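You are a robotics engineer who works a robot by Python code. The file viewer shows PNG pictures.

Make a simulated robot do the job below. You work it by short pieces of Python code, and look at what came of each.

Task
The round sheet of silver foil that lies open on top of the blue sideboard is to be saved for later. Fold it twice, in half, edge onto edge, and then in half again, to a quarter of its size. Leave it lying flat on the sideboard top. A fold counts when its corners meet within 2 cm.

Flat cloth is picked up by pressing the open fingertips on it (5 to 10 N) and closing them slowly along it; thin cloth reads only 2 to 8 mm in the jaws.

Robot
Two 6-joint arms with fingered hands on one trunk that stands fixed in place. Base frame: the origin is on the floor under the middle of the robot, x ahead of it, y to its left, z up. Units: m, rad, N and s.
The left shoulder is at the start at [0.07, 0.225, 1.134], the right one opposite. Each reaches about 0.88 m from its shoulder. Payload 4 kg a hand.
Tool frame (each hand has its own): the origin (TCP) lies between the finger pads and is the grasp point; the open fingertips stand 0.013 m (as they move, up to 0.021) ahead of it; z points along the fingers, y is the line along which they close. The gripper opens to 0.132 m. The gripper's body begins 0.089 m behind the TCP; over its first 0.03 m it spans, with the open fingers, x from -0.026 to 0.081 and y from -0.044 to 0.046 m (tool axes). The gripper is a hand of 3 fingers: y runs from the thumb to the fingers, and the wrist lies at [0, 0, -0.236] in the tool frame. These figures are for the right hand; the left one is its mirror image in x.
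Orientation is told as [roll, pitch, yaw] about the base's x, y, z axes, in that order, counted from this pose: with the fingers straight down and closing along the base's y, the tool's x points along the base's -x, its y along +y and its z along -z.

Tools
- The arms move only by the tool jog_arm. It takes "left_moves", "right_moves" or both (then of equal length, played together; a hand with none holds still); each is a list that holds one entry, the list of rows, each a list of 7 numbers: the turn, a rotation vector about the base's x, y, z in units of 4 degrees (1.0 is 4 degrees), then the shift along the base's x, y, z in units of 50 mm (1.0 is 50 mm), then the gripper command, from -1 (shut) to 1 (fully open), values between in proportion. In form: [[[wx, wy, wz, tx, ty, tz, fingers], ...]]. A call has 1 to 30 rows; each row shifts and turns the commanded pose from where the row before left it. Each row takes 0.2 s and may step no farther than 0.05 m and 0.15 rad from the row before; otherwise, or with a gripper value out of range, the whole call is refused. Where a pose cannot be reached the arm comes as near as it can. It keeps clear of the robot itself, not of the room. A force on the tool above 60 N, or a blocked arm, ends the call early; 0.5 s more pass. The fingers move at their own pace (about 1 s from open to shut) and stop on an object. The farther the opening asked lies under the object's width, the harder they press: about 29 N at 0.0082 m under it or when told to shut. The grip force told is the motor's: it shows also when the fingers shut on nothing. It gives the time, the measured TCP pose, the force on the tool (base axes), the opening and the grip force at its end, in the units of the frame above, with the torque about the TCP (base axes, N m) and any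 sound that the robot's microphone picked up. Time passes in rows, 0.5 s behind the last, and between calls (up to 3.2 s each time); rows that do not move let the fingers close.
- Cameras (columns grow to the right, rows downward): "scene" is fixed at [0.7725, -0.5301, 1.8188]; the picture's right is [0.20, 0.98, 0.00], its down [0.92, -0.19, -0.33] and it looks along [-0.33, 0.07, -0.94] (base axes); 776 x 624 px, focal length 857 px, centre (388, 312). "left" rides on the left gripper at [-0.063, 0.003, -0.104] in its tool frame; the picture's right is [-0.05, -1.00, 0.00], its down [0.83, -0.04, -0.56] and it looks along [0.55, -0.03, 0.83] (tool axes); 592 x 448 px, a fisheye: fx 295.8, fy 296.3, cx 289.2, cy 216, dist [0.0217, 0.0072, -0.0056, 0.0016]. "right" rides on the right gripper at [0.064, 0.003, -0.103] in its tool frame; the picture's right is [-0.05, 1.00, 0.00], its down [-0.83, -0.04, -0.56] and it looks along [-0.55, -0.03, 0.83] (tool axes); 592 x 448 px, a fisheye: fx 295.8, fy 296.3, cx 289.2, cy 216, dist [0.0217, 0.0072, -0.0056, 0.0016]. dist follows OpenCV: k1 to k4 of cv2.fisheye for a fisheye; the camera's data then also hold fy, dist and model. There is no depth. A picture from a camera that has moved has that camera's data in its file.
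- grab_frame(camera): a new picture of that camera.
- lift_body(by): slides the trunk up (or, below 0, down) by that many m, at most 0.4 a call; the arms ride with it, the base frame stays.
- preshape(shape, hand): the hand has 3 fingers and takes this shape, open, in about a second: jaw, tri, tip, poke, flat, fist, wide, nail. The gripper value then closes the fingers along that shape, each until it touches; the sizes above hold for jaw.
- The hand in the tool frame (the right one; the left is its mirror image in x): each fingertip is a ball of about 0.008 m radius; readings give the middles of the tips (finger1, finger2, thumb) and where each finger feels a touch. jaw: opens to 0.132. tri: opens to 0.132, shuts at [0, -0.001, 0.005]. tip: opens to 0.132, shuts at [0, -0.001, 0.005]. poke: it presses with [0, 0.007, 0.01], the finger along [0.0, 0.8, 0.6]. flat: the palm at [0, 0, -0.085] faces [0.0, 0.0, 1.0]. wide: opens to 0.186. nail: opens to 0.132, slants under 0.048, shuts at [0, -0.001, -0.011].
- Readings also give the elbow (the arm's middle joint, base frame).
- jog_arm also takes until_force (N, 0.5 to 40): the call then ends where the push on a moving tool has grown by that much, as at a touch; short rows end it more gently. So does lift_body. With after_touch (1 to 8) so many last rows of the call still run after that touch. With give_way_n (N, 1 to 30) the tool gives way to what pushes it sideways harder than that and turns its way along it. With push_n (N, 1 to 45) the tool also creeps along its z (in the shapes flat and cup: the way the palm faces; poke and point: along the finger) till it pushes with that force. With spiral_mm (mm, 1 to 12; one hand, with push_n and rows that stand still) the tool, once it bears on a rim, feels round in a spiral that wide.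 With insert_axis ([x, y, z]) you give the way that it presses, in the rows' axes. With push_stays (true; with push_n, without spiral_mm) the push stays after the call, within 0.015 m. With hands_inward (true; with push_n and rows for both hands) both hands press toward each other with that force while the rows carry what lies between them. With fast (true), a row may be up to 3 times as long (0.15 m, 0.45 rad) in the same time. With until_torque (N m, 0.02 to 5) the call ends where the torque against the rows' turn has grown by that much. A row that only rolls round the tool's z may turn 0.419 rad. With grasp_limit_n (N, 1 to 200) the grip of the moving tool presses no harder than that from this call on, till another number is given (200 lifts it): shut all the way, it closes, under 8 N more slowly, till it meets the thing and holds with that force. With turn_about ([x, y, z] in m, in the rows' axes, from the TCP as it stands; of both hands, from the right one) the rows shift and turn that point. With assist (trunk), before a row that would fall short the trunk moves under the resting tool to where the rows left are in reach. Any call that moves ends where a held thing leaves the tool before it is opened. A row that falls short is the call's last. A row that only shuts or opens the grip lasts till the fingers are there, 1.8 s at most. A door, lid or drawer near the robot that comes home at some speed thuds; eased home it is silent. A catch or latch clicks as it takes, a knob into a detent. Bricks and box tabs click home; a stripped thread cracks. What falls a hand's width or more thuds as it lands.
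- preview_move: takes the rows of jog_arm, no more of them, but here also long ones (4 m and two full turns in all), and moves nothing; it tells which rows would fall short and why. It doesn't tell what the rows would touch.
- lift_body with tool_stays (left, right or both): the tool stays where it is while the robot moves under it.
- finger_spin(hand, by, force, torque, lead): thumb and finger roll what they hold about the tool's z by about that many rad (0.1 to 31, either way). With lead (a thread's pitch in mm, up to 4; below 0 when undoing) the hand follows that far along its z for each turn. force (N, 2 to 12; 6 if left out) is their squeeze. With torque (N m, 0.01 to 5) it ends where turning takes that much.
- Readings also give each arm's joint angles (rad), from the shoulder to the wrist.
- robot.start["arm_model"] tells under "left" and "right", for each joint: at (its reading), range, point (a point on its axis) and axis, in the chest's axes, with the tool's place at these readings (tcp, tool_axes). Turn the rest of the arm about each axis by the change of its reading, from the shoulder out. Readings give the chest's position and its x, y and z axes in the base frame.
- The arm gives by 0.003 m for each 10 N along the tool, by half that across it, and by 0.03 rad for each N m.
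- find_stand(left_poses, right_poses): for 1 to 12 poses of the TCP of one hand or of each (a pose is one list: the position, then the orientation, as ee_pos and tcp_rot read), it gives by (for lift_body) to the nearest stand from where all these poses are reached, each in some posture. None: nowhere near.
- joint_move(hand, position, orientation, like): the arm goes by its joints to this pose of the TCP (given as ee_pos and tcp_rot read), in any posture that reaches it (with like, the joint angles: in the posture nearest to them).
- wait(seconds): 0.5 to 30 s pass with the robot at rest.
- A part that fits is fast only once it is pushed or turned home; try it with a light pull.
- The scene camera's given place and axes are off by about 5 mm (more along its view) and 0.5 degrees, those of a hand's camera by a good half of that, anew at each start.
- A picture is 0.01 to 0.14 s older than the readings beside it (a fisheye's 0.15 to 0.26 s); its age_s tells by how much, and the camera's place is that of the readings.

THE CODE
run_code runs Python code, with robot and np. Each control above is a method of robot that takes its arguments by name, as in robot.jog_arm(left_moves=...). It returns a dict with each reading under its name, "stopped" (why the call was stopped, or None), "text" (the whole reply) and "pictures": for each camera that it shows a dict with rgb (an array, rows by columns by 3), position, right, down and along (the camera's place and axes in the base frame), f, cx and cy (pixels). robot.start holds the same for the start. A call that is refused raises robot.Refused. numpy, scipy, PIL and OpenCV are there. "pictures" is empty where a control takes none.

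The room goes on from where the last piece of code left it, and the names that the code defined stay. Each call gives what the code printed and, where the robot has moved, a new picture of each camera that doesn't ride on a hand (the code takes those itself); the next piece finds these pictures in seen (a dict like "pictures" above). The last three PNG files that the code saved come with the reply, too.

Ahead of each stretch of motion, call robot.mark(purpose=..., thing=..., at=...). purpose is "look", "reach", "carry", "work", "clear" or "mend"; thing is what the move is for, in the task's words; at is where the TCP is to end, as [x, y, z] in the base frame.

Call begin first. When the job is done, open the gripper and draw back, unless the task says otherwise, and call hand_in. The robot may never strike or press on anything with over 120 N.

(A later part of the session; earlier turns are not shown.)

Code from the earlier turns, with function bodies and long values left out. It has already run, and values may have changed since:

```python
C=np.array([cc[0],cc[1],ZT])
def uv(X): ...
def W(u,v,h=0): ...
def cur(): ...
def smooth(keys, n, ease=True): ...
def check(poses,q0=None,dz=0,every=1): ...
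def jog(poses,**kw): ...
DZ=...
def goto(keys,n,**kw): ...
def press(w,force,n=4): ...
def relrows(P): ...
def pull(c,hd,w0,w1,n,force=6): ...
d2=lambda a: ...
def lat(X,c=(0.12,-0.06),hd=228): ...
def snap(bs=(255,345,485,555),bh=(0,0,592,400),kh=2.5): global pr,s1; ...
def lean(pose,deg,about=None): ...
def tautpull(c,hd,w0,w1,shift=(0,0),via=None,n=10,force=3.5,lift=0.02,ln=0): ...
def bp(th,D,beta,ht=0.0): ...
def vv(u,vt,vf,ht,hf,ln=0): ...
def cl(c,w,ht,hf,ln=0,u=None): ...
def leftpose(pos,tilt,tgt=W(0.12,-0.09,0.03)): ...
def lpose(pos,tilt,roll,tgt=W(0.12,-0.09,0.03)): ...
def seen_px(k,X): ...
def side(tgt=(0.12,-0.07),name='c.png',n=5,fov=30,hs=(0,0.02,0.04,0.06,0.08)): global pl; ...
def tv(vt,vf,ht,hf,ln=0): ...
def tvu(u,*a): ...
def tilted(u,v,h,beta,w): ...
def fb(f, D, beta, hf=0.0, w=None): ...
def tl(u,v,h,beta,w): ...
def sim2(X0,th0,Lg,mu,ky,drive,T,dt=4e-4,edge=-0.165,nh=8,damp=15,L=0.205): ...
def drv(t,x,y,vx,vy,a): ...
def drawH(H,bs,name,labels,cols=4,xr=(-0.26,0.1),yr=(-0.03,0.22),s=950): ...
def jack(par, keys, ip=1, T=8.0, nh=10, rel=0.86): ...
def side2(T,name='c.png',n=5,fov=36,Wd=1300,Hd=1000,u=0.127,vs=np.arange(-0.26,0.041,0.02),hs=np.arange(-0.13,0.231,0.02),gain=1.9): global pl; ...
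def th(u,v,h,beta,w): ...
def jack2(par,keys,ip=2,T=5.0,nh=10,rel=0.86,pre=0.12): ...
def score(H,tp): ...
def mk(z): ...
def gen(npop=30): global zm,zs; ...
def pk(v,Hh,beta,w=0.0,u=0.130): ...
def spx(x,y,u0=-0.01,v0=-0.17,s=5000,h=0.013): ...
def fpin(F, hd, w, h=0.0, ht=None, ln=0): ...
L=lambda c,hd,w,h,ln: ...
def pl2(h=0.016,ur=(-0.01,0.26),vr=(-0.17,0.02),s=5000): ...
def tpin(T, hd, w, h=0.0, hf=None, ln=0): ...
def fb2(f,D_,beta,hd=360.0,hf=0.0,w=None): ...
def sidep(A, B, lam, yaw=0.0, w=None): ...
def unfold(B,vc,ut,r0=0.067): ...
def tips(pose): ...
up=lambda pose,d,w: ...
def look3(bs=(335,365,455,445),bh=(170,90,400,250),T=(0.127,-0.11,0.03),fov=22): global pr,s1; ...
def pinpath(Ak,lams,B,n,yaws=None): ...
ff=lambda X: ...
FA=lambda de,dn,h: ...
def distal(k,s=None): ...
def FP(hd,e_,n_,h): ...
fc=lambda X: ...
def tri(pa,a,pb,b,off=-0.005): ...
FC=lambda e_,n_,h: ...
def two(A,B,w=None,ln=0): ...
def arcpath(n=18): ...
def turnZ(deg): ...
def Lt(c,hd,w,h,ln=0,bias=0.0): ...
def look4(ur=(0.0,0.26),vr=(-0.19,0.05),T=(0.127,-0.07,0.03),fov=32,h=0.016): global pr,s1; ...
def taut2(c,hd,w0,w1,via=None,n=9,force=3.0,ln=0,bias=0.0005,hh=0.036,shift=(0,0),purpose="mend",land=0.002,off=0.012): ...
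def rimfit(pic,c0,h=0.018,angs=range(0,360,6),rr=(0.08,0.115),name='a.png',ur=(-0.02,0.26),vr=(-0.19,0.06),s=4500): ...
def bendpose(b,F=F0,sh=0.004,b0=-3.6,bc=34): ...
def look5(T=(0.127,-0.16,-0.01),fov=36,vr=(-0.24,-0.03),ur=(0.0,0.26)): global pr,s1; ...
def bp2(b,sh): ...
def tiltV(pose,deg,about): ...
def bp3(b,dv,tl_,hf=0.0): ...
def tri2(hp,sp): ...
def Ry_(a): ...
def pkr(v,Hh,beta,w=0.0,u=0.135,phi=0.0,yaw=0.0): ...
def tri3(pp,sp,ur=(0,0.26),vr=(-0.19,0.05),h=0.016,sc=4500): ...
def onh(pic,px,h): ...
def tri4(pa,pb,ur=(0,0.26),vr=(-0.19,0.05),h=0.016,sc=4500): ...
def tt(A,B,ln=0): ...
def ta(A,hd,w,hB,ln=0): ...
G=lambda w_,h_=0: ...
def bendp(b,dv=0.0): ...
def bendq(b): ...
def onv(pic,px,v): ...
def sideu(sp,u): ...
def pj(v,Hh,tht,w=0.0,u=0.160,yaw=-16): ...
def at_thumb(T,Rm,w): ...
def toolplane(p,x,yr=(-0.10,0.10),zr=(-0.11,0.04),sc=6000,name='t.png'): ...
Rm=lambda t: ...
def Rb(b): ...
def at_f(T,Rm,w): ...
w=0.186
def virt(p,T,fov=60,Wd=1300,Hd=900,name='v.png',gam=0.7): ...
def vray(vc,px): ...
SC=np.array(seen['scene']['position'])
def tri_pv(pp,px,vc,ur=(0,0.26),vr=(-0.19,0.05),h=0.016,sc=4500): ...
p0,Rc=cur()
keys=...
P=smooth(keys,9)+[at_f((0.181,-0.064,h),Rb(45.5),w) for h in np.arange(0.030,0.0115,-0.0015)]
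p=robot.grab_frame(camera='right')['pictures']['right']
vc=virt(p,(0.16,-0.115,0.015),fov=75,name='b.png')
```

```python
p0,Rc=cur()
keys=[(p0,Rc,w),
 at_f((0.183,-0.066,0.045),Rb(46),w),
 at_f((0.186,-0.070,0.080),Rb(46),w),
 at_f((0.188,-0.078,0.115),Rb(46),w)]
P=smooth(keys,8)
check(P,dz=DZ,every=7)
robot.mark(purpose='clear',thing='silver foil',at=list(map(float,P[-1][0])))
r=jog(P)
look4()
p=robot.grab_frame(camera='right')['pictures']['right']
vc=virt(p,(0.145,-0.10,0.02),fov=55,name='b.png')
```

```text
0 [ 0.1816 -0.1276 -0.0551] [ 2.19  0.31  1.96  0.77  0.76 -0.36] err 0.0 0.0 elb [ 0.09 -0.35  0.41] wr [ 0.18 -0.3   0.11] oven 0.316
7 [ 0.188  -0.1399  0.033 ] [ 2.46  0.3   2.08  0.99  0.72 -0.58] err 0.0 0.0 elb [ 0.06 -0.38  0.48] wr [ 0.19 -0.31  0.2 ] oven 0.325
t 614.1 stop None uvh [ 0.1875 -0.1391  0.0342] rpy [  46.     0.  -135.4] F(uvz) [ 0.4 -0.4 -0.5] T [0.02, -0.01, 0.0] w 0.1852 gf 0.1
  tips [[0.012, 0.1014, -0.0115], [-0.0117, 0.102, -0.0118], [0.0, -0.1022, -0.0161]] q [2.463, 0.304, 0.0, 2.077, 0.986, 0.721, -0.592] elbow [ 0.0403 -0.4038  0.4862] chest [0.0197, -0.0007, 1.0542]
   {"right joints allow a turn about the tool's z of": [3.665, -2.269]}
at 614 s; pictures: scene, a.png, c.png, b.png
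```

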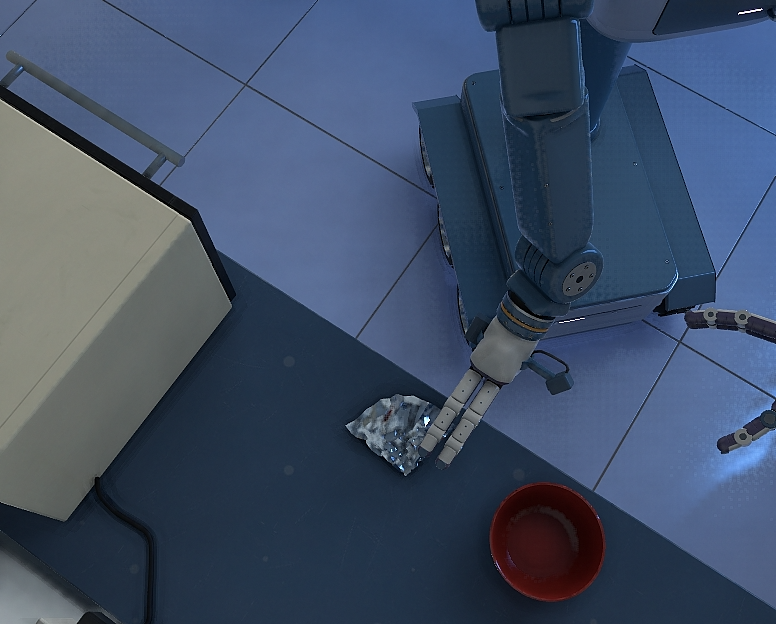

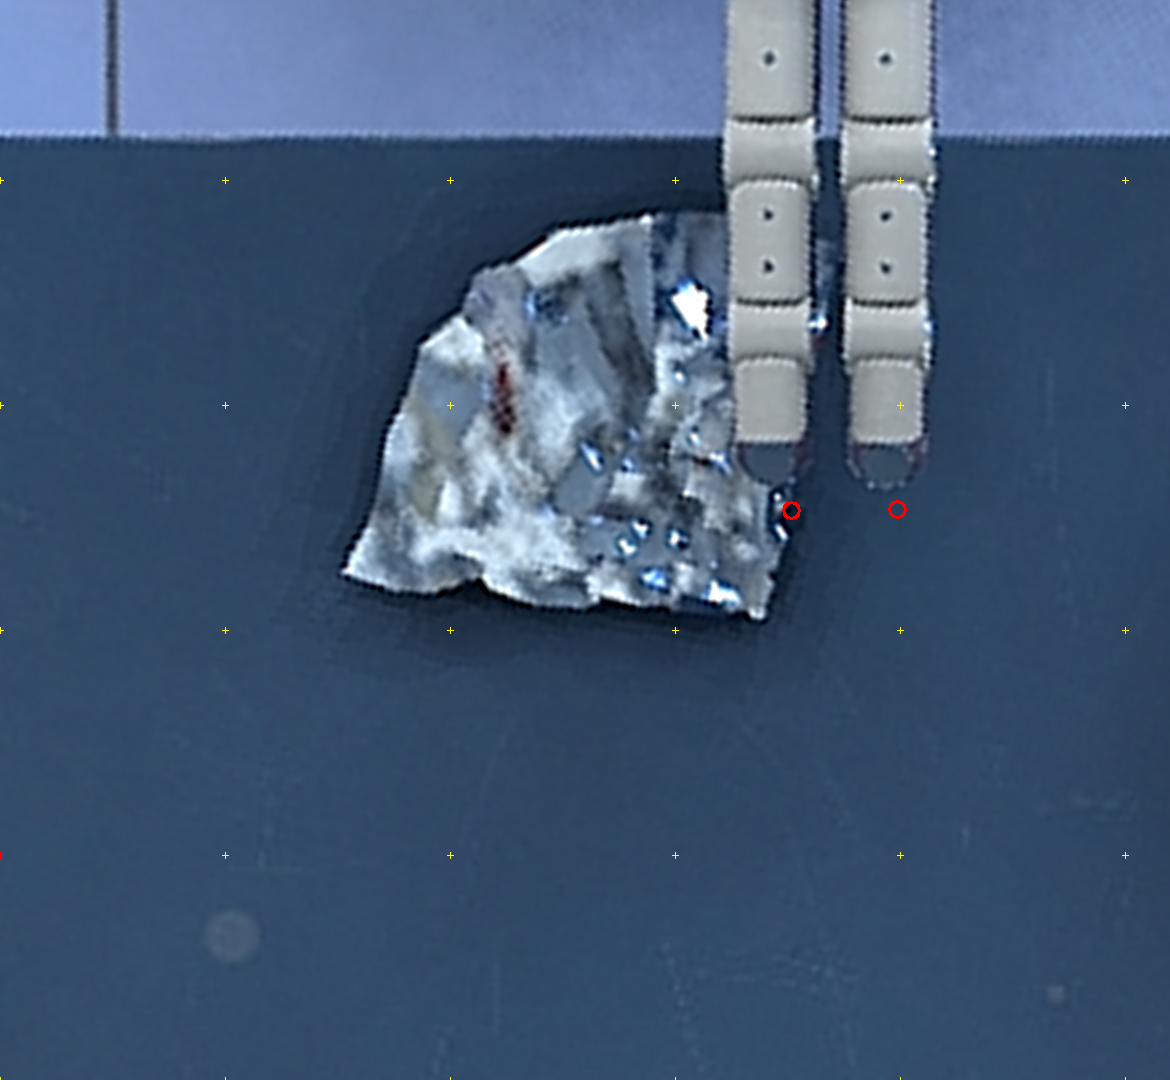

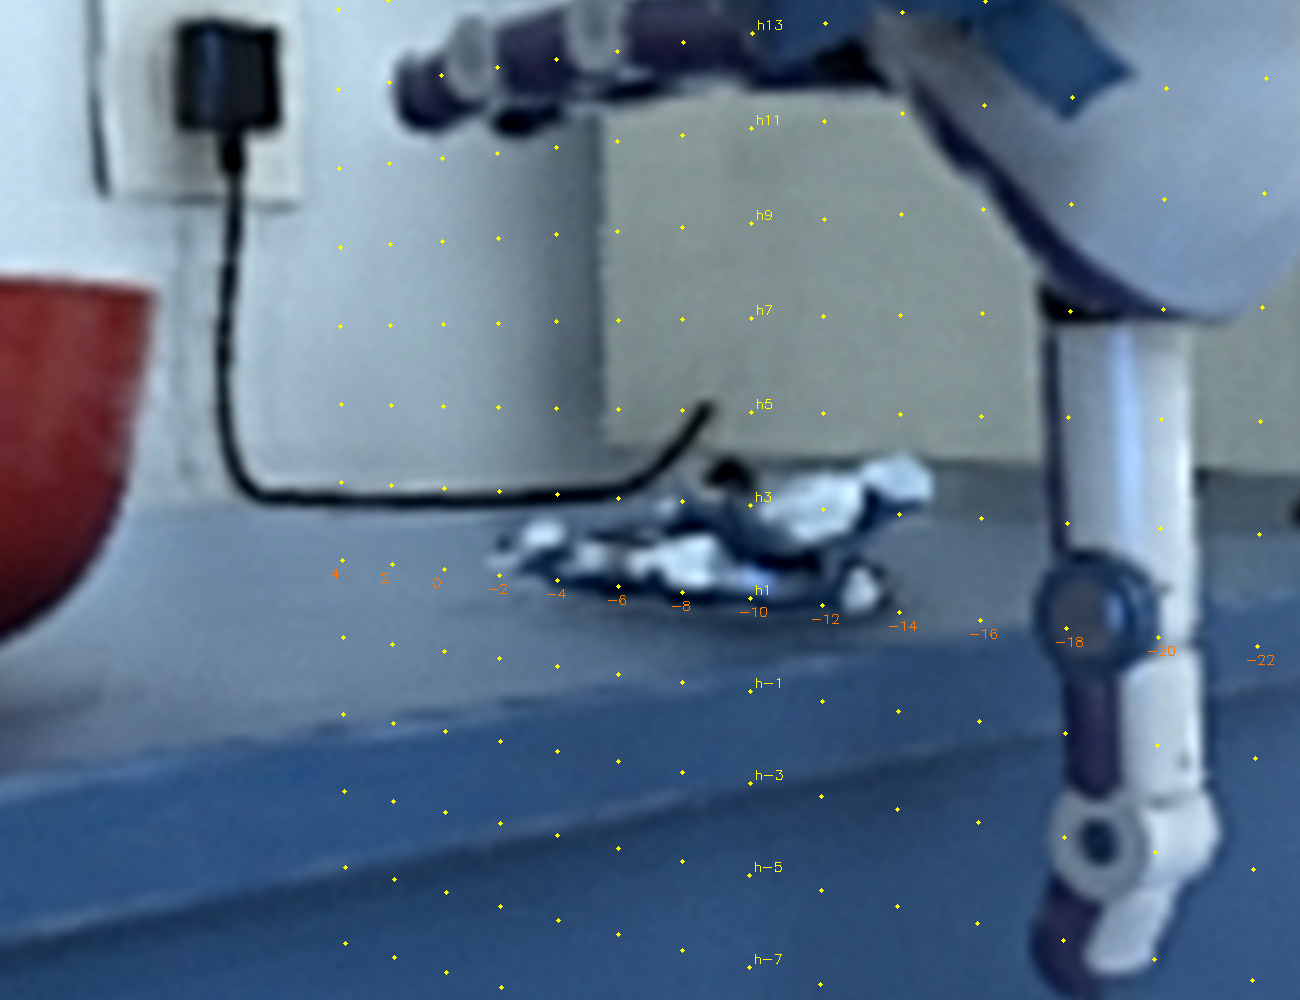

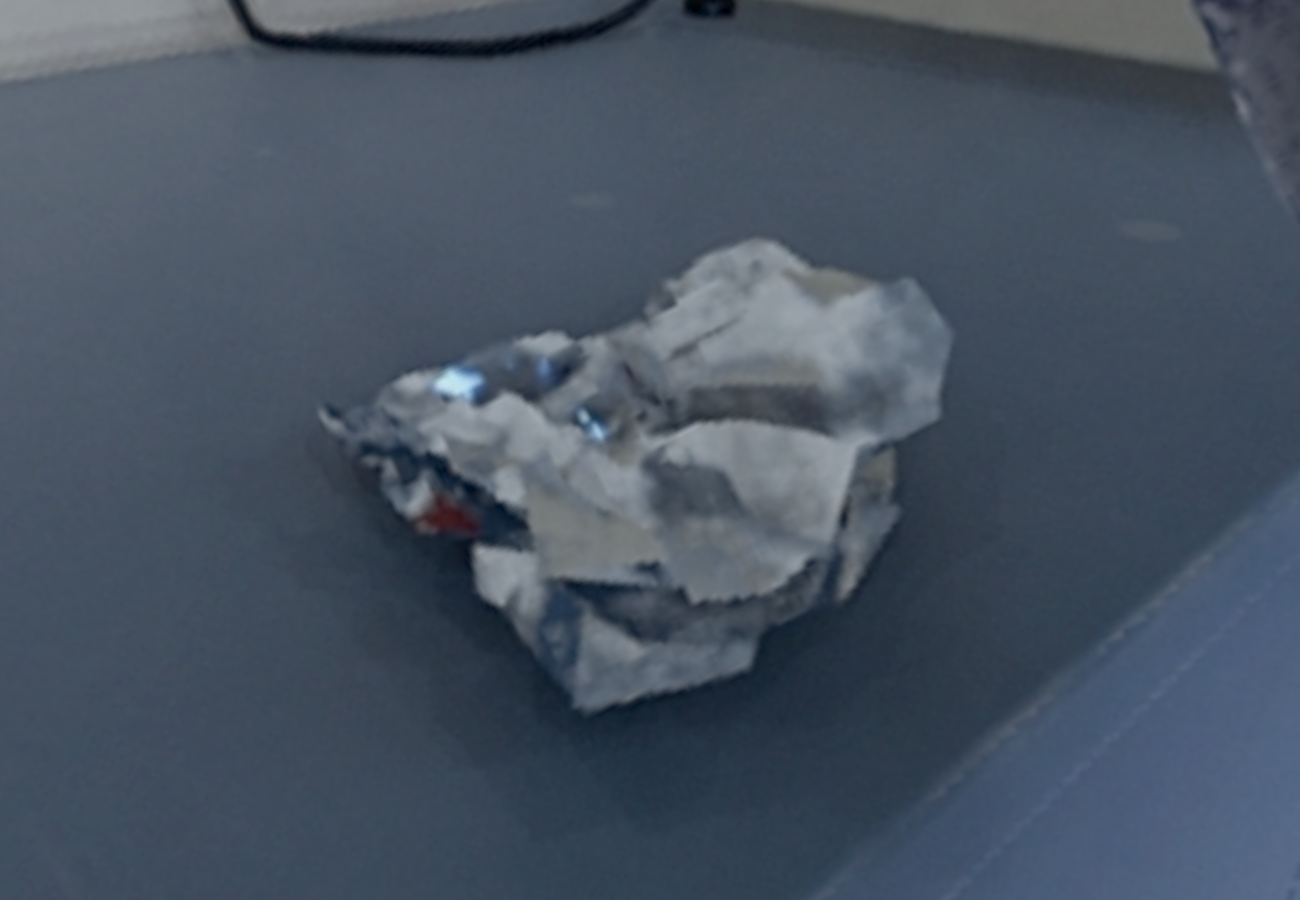

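```python
def von(vc,px,h):
    d=vray(vc,px);t=(C[2]+h-vc['c0'][2])/d[2];return uv(vc['c0']+t*d)[0]
for nm,px in dict(upper=(690,603),lower=(585,712),up2=(545,577),lo2=(750,668),ridge=(855,447)).items():
    print(nm,[von(vc,px,h) for h in (0.012,0.02,0.028,0.036)])
print('centre',tri_pv((762,620),(322,410),vc))
print('crease end',tri_pv((345,572),(665,280),vc))
print('rim a',tri_pv((420,345),(912,278),vc))
print('rim b',tri_pv((470,280),(950,335),vc))
print('rim c',tri_pv((385,450),(755,238),vc))
print('rim d',tri_pv((555,232),(940,420),vc))
print('rim e',tri_pv((650,215),(855,447),vc))
side2((0.16,-0.11,0.02),fov=20,u=0.185)
```

```text
upper [array([ 0.159 , -0.1218,  0.012 ]), array([ 0.1668, -0.1293,  0.02  ]), array([ 0.1746, -0.1367,  0.028 ]), array([ 0.1824, -0.1441,  0.036 ])]
lower [array([ 0.1823, -0.1279,  0.012 ]), array([ 0.1881, -0.1348,  0.02  ]), array([ 0.194 , -0.1418,  0.028 ]), array([ 0.1998, -0.1487,  0.036 ])]
up2 [array([ 0.1687, -0.1046,  0.012 ]), array([ 0.1756, -0.1135,  0.02  ]), array([ 0.1826, -0.1223,  0.028 ]), array([ 0.1896, -0.1312,  0.036 ])]
lo2 [array([ 0.1631, -0.1357,  0.012 ]), array([ 0.1706, -0.142 ,  0.02  ]), array([ 0.178 , -0.1483,  0.028 ]), array([ 0.1855, -0.1546,  0.036 ])]
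ridge [array([ 0.1116, -0.1114,  0.012 ]), array([ 0.1234, -0.1197,  0.02  ]), array([ 0.1351, -0.128 ,  0.028 ]), array([ 0.1469, -0.1364,  0.036 ])]
centre (array([ 0.1694, -0.0521,  0.0172]), array([ 0.1695, -0.052 ,  0.0172]))
crease end (array([ 0.0774, -0.0622,  0.0208]), array([ 0.0923, -0.0498,  0.0166]))
rim a (array([ 0.0961, -0.1095,  0.0354]), array([ 0.0968, -0.1087,  0.0352]))
rim b (array([ 0.1068, -0.124 ,  0.0338]), array([ 0.1075, -0.1231,  0.0336]))
rim c (array([ 0.0887, -0.0863,  0.0368]), array([ 0.098 , -0.0773,  0.0338]))
rim d (array([ 0.1251, -0.1351,  0.0311]), array([ 0.1257, -0.1343,  0.0308]))
rim e (array([ 0.1464, -0.1376,  0.0365]), array([ 0.1472, -0.1366,  0.0362]))
at 614 s; pictures: c.png
```

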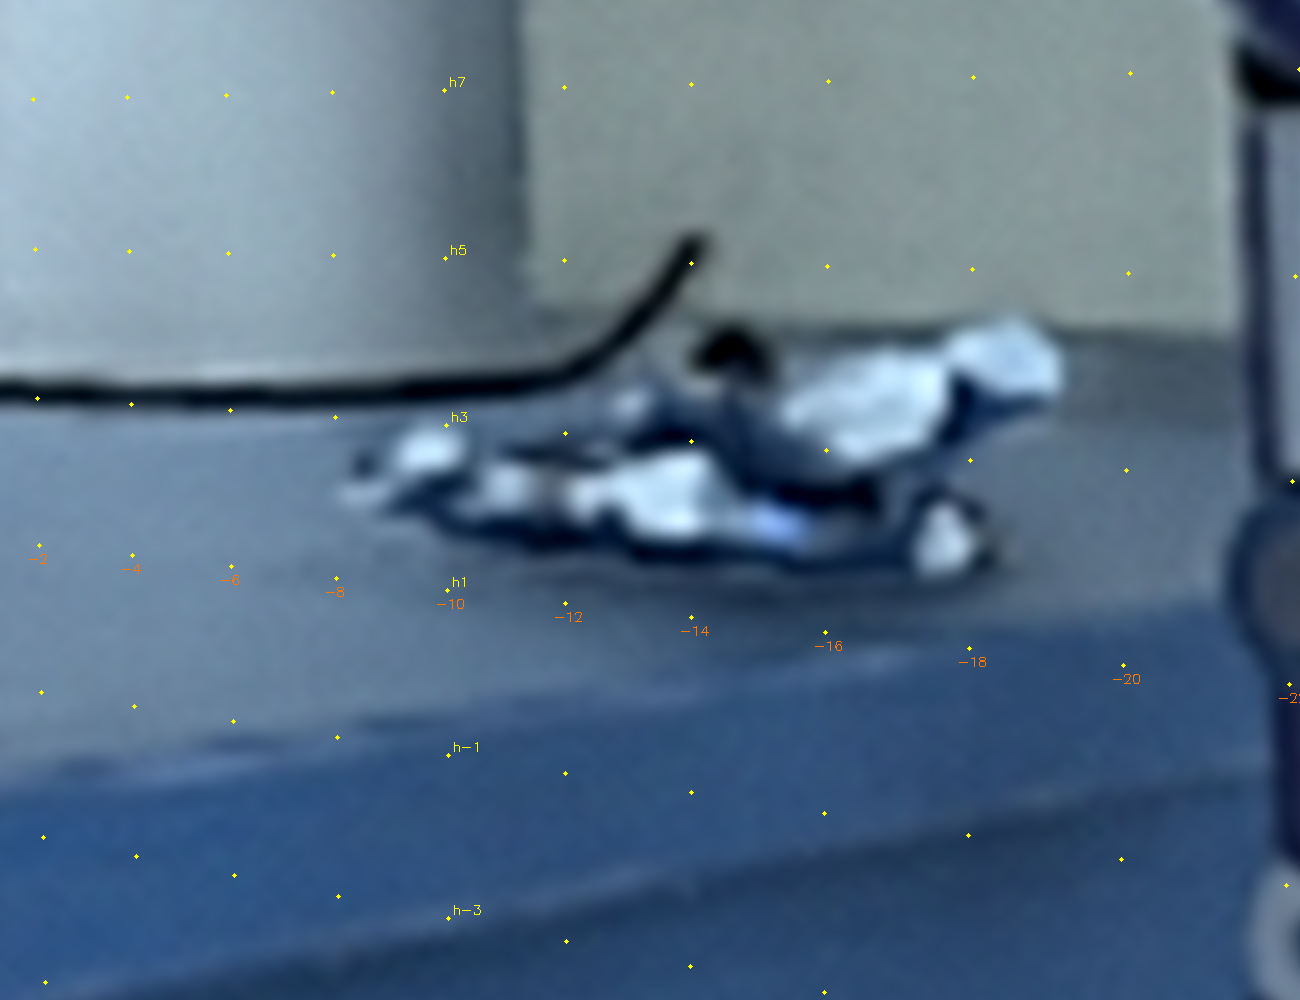

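```python
p0,Rc=cur()
keys=[(p0,Rc,w),
 at_f((0.165,-0.070,0.092),Rb(45.5),w),
 at_f((0.140,-0.063,0.066),Rb(45),w),
 at_f((0.134,-0.062,0.048),Rb(45),w)]
P=smooth(keys,8)
check(P,dz=DZ,every=7)
robot.mark(purpose='reach',thing='silver foil, middle of the quarter',at=list(map(float,P[-1][0])))
r=jog(P)
P=[at_f((0.134,-0.062,h),Rb(45),w) for h in list(np.arange(0.044,0.027,-0.004))+list(np.arange(0.026,0.009,-0.0015))]
robot.mark(purpose='work',thing='silver foil, pressing the quarter flat',at=list(map(float,at_f((0.134,-0.062,0.019),Rb(45),w)[0])))
r=jog(P,until_force=6)
print(tips(cur()+(w,)))
look4()
p=robot.grab_frame(camera='right')['pictures']['right']
vc=virt(p,(0.15,-0.115,0.015),fov=75,name='b.png')
```

```text
0 [ 0.1827 -0.1376  0.029 ] [ 2.45  0.33  2.08  0.96  0.73 -0.59] err 0.0 0.0 elb [ 0.05 -0.38  0.48] wr [ 0.18 -0.31  0.19] oven 0.319
7 [ 0.134  -0.1253 -0.0329] [ 2.33  0.57  2.07  0.7   0.84 -0.55] err 0.0 0.0 elb [ 0.   -0.33  0.42] wr [ 0.13 -0.29  0.13] oven 0.249
t 616.1 stop None uvh [ 0.1347 -0.1265 -0.0336] rpy [  44.8   -0.2 -135.2] F(uvz) [ 0.6 -0.  -0.4] T [-0.03, 0.0, 0.02] w 0.1852 gf 0.1
  tips [[0.012, 0.1014, -0.0115], [-0.0117, 0.102, -0.0118], [0.0, -0.1022, -0.0161]] q [2.321, 0.569, 0.0, 2.065, 0.703, 0.838, -0.552] elbow [-0.0159 -0.3432  0.4293] chest [0.0198, -0.0008, 1.0542]
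   {"right joints allow a turn about the tool's z of": [3.491, -2.443]}
t 619.7 stop stopped in row 16 (right hand): the force on the tool changed by as much as was asked; the commanded pose now lies on the row's line, as far along as the tool got uvh [ 0.1354 -0.1239 -0.0647] rpy [  45.6    0.  -135.3] F(uvz) [0.8 0.2 2.2] T [-0.13, -0.03, 0.0] w 0.1862 gf 0.0
  tips [[0.0117, 0.1035, -0.0132], [-0.0118, 0.1016, -0.0125], [0.0, -0.1022, -0.0161]] q [2.211, 0.534, 0.0, 2.018, 0.623, 0.843, -0.429] elbow [ 0.0087 -0.3384  0.4052] chest [0.0195, -0.0006, 1.0541]
   {"right joints allow a turn about the tool's z of": [3.316, -2.443], 'stopped in row 16 (right hand)': "the force on the tool changed by as much as was asked; the commanded pose now lies on the row's line, as far along as the tool got"}
[array([ 0.1474, -0.0614,  0.0168]), array([ 0.1234, -0.0614,  0.0168]), array([ 0.1353, -0.2065, -0.1266])]
at 620 s; pictures: scene, a.png, c.png, b.png
```

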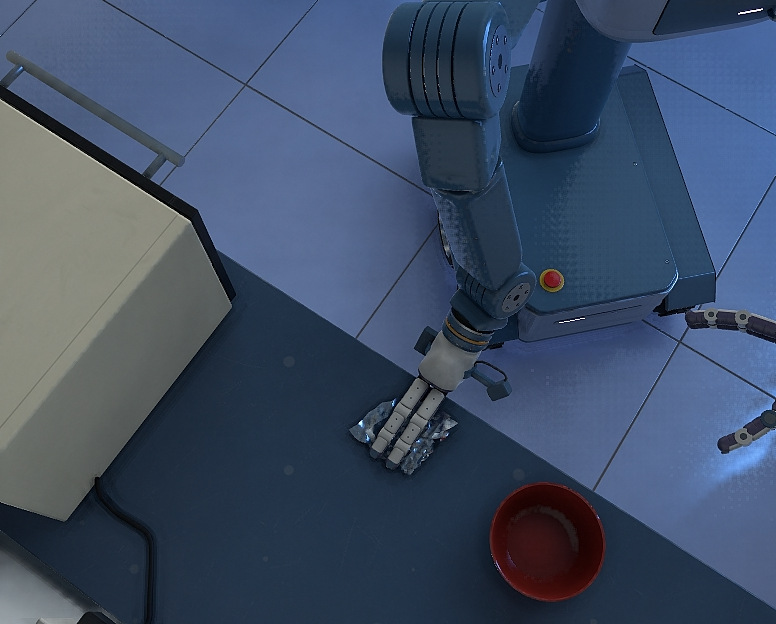

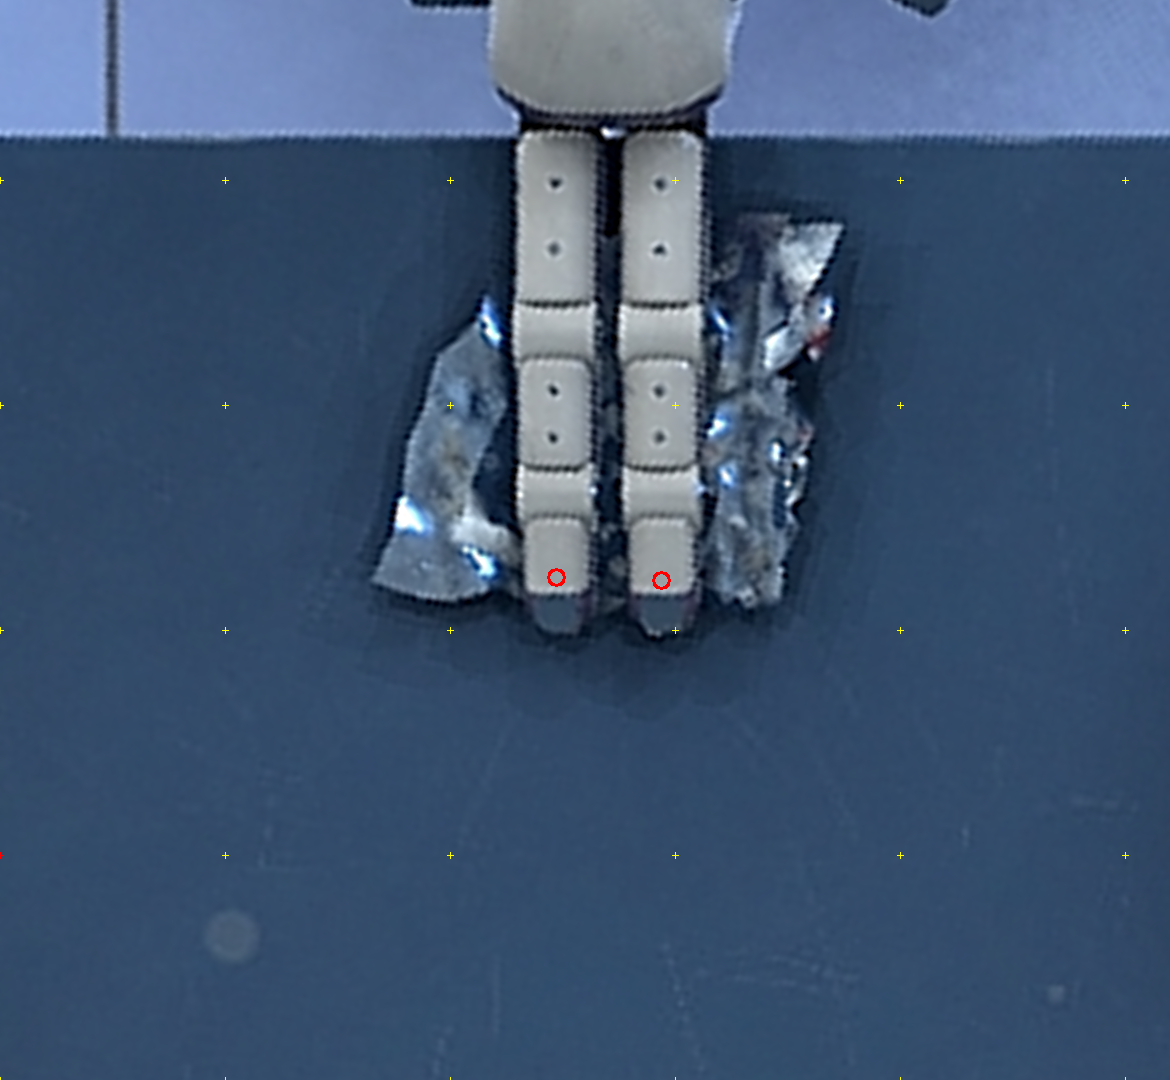

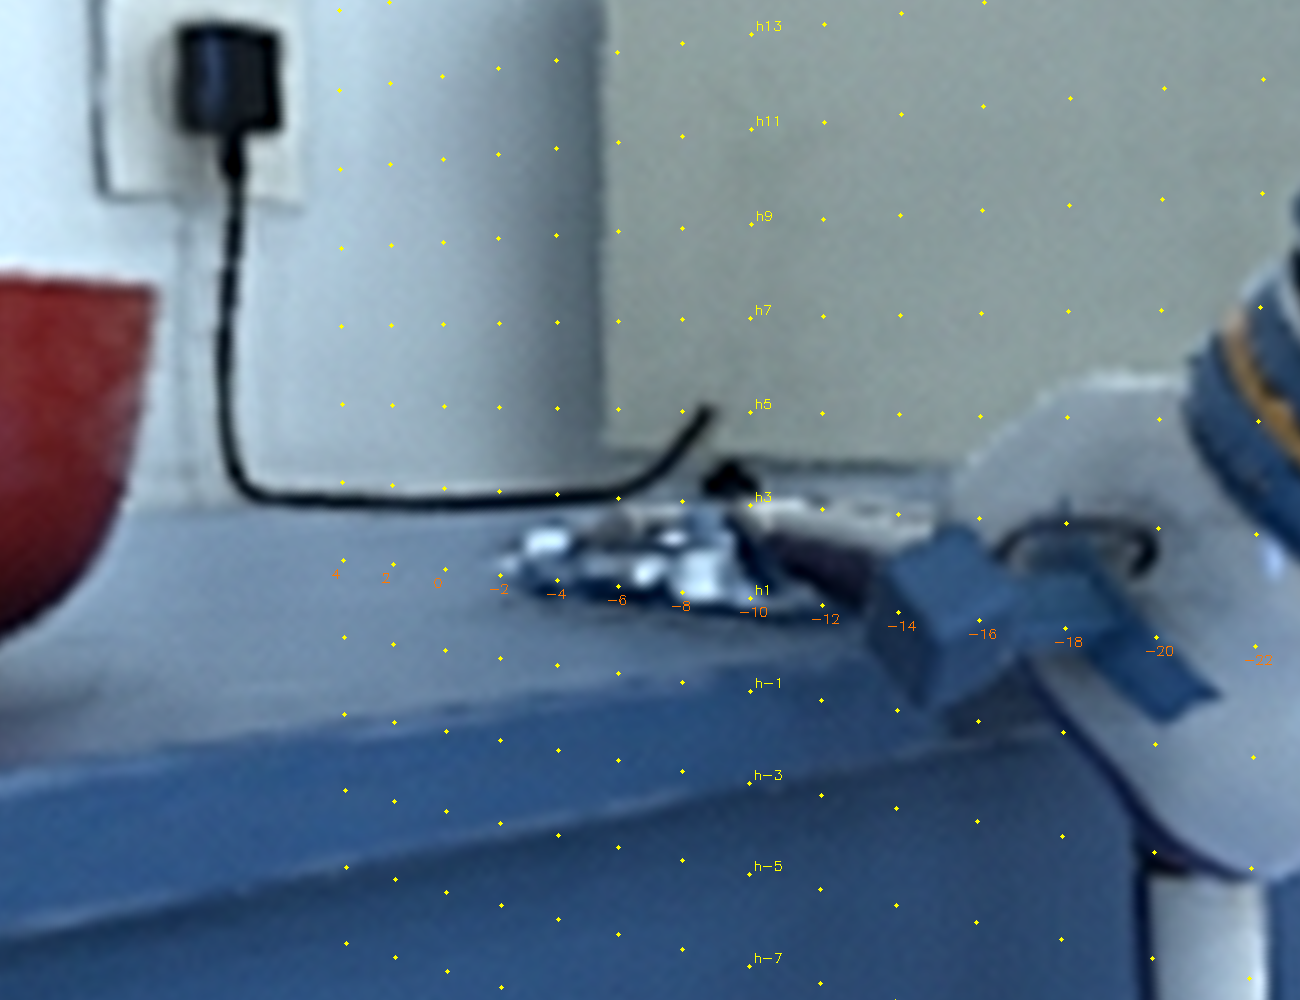

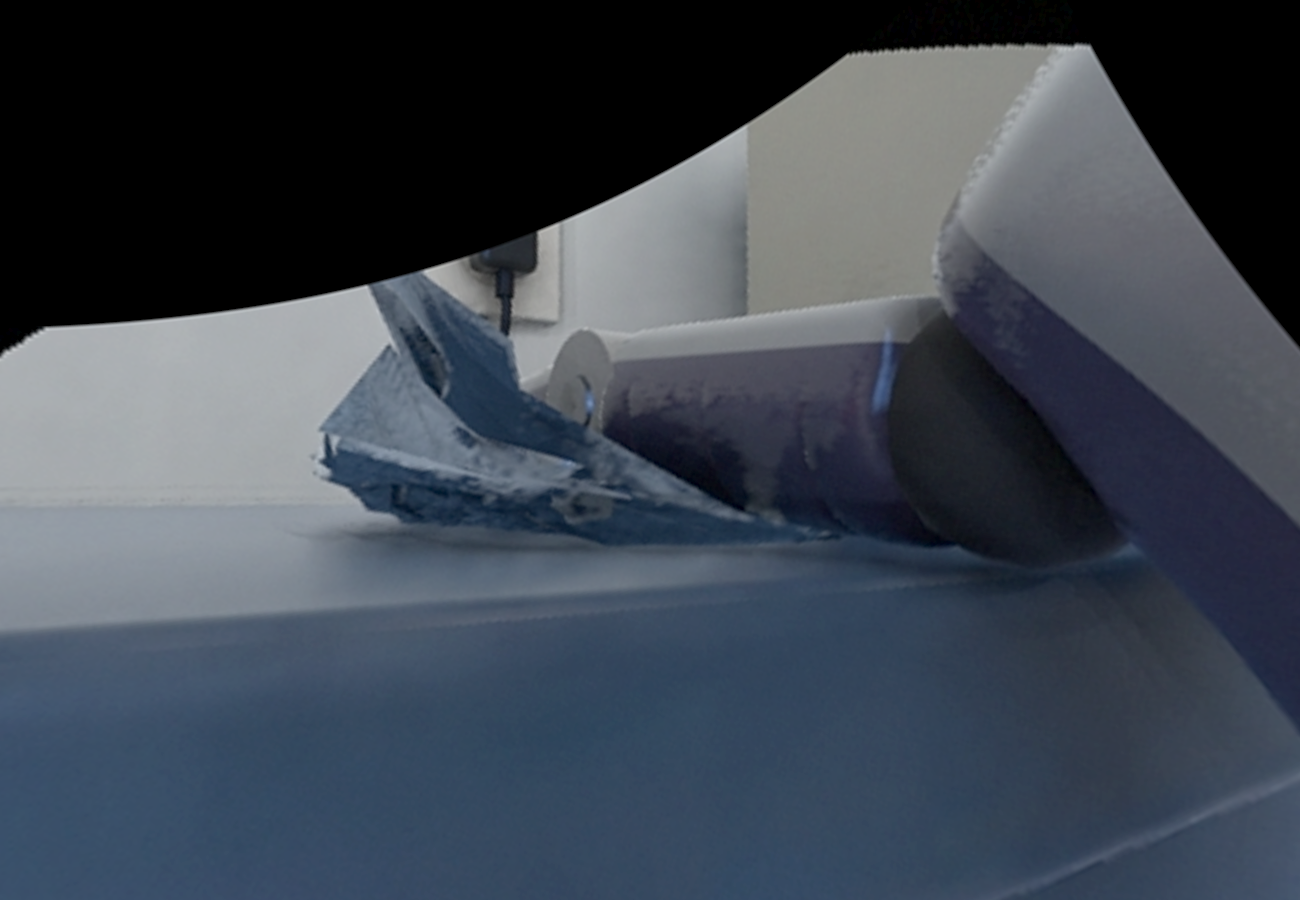

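```python
p0,Rc=cur()
keys=[(p0,Rc,w),
 at_f((0.135,-0.063,0.045),Rb(45.5),w),
 at_f((0.137,-0.068,0.072),Rb(46),w),
 at_f((0.140,-0.076,0.095),Rb(46),w)]
P=smooth(keys,7)
robot.mark(purpose='clear',thing='silver foil',at=list(map(float,P[-1][0])))
r=jog(P)
look4()
p=robot.grab_frame(camera='right')['pictures']['right']
vc=virt(p,(0.145,-0.11,0.02),fov=70,name='b.png')
```

```text
t 621.4 stop None uvh [ 0.1382 -0.138   0.0135] rpy [  45.4    0.1 -135.3] F(uvz) [ 0.1 -0.1 -0.5] T [0.0, -0.03, 0.03] w 0.1856 gf 0.0
  tips [[0.012, 0.1019, -0.0132], [-0.0118, 0.1013, -0.0116], [0.0, -0.1022, -0.0161]] q [2.485, 0.588, 0.0, 2.154, 0.805, 0.867, -0.667] elbow [-0.0391 -0.3619  0.4598] chest [0.0196, -0.0009, 1.0542]
   {"right joints allow a turn about the tool's z of": [3.665, -2.269]}
at 621 s; pictures: scene, a.png, c.png, b.png
```

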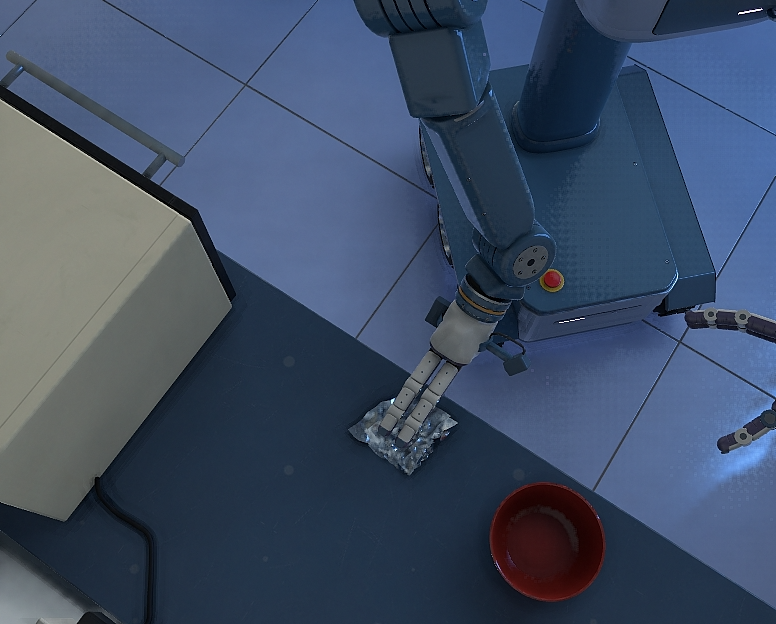

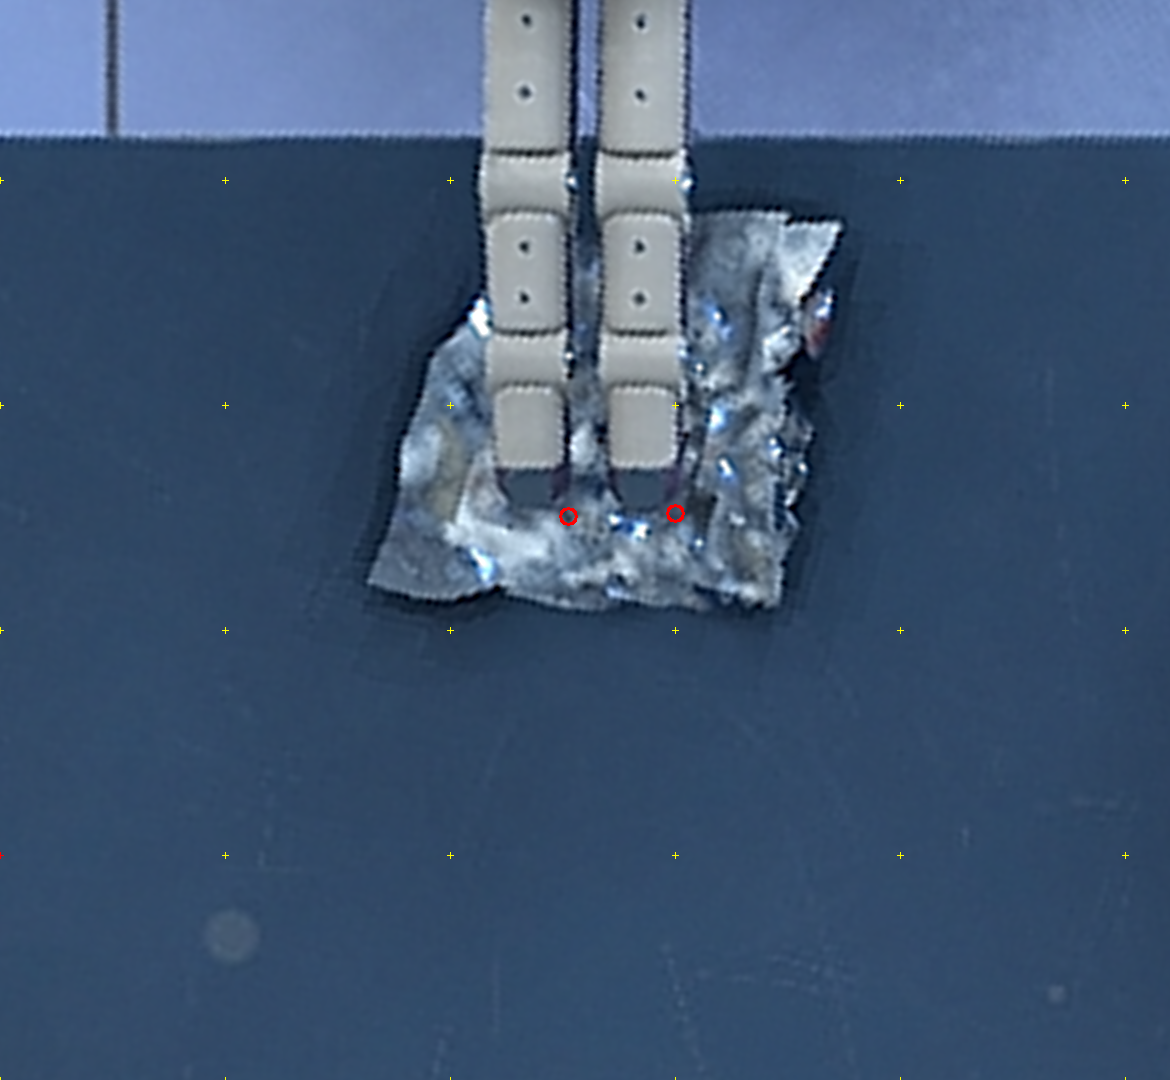

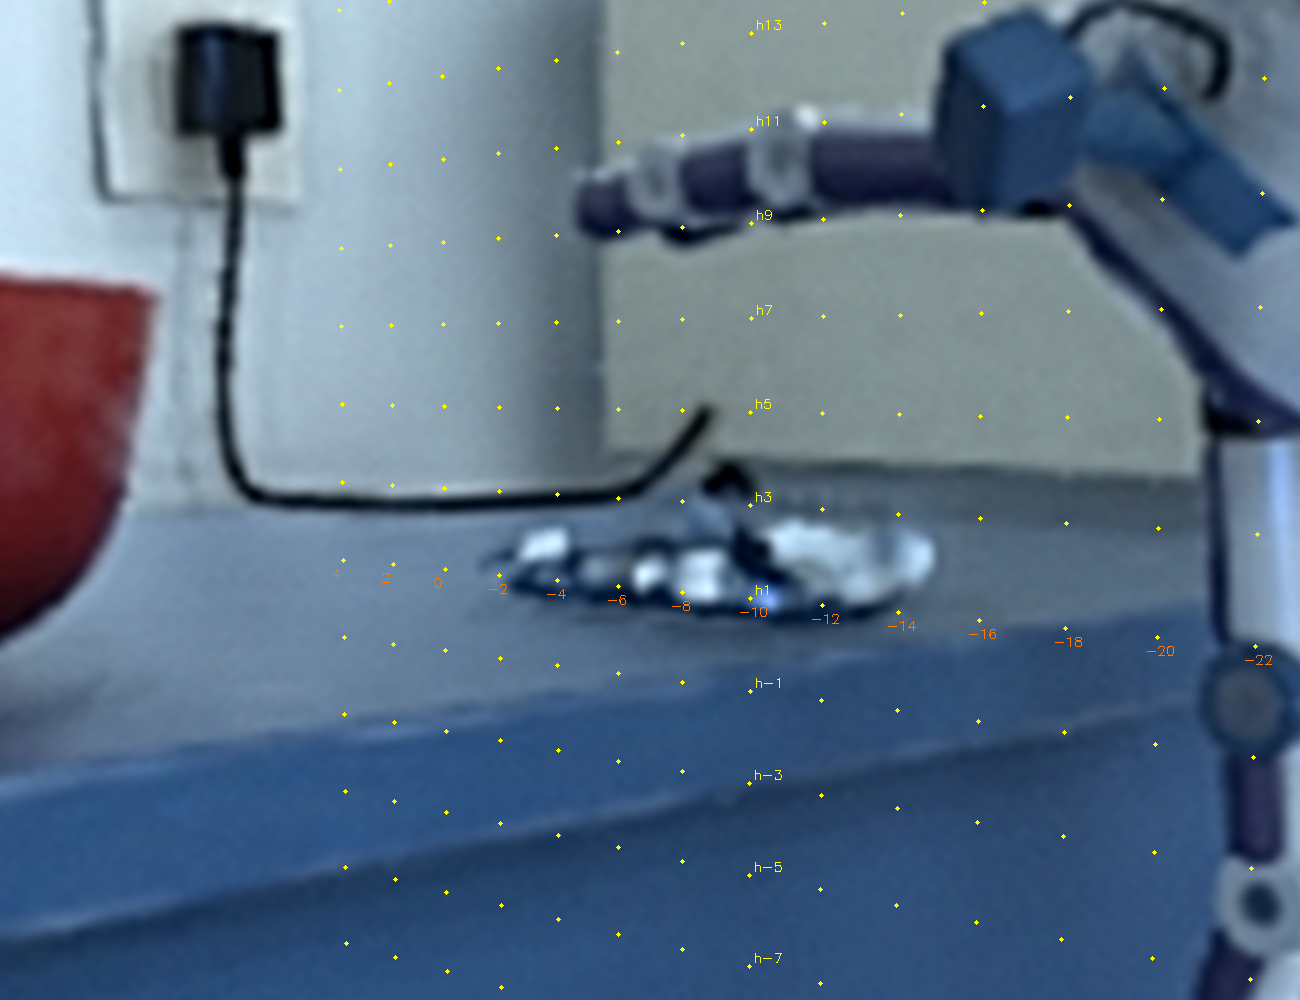

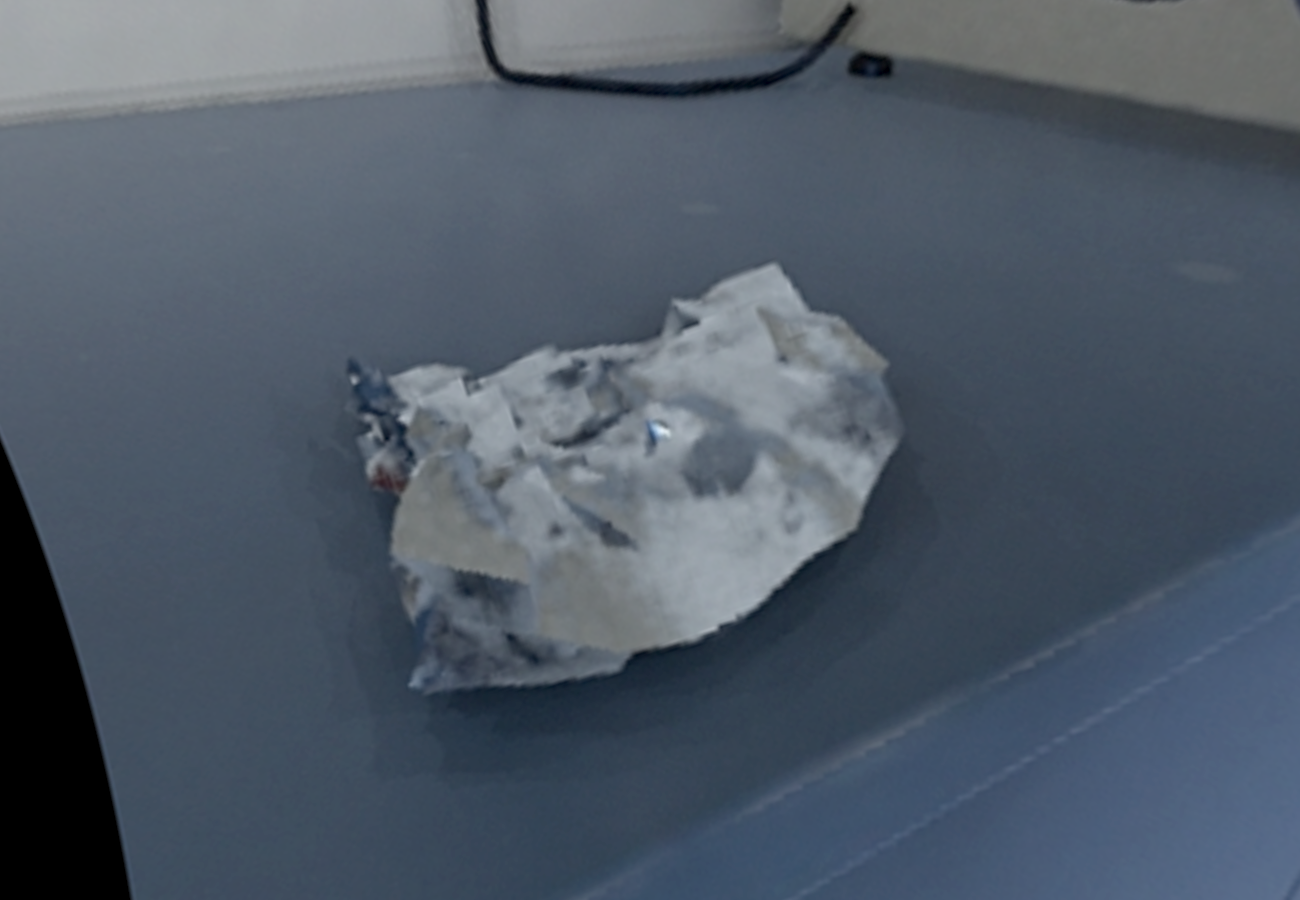

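```python
print('upper',tri_pv((840,222),(392,555),vc))
print('lower',tri_pv((835,235),(410,688),vc),[von(vc,(410,688),h) for h in (0.012,0.016,0.02)])
print('centre',tri_pv((778,603),(350,360),vc))
print('crease end',tri_pv((370,582),(675,300),vc))
print('rim a',tri_pv((432,355),(888,365),vc))
print('rim c',tri_pv((402,450),(778,265),vc))
print('ear root',tri_pv((785,215),(530,585),vc),tri_pv((785,215),(535,630),vc))
print('ear top',tri_pv((797,305),(430,458),vc))
ims=[robot.grab_frame(camera='right')['pictures']['right'] for i in range(6)]
pa=dict(ims[0]);pa['rgb']=np.mean([i['rgb'] for i in ims],0).astype(np.uint8)
vc2=virt(pa,(0.172,-0.125,0.02),fov=36,name='b.png',gam=0.6)
side2((0.16,-0.11,0.02),fov=20,u=0.185)
```

```text
upper (array([ 0.1877, -0.1362,  0.0357]), array([ 0.1886, -0.1361,  0.0357]))
lower (array([ 0.1857, -0.137 ,  0.0194]), array([ 0.1893, -0.1366,  0.0191])) [array([ 0.1879, -0.1294,  0.012 ]), array([ 0.1887, -0.1334,  0.016 ]), array([ 0.1895, -0.1375,  0.02  ])]
centre (array([ 0.1731, -0.0556,  0.0187]), array([ 0.1736, -0.0555,  0.0186]))
crease end (array([ 0.0825, -0.0604,  0.0179]), array([ 0.1032, -0.0497,  0.0131]))
rim a (array([ 0.0968, -0.11  ,  0.0218]), array([ 0.0984, -0.1087,  0.0214]))
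rim c (array([ 0.0918, -0.087 ,  0.0328]), array([ 0.1008, -0.0809,  0.0304]))
ear root (array([ 0.1753, -0.1393,  0.029 ]), array([ 0.1762, -0.139 ,  0.0289])) (array([ 0.175 , -0.1404,  0.024 ]), array([ 0.1765, -0.14  ,  0.0238]))
ear top (array([ 0.1782, -0.1185,  0.0339]), array([ 0.1789, -0.1184,  0.0339]))
at 621 s; pictures: b.png, c.png
```

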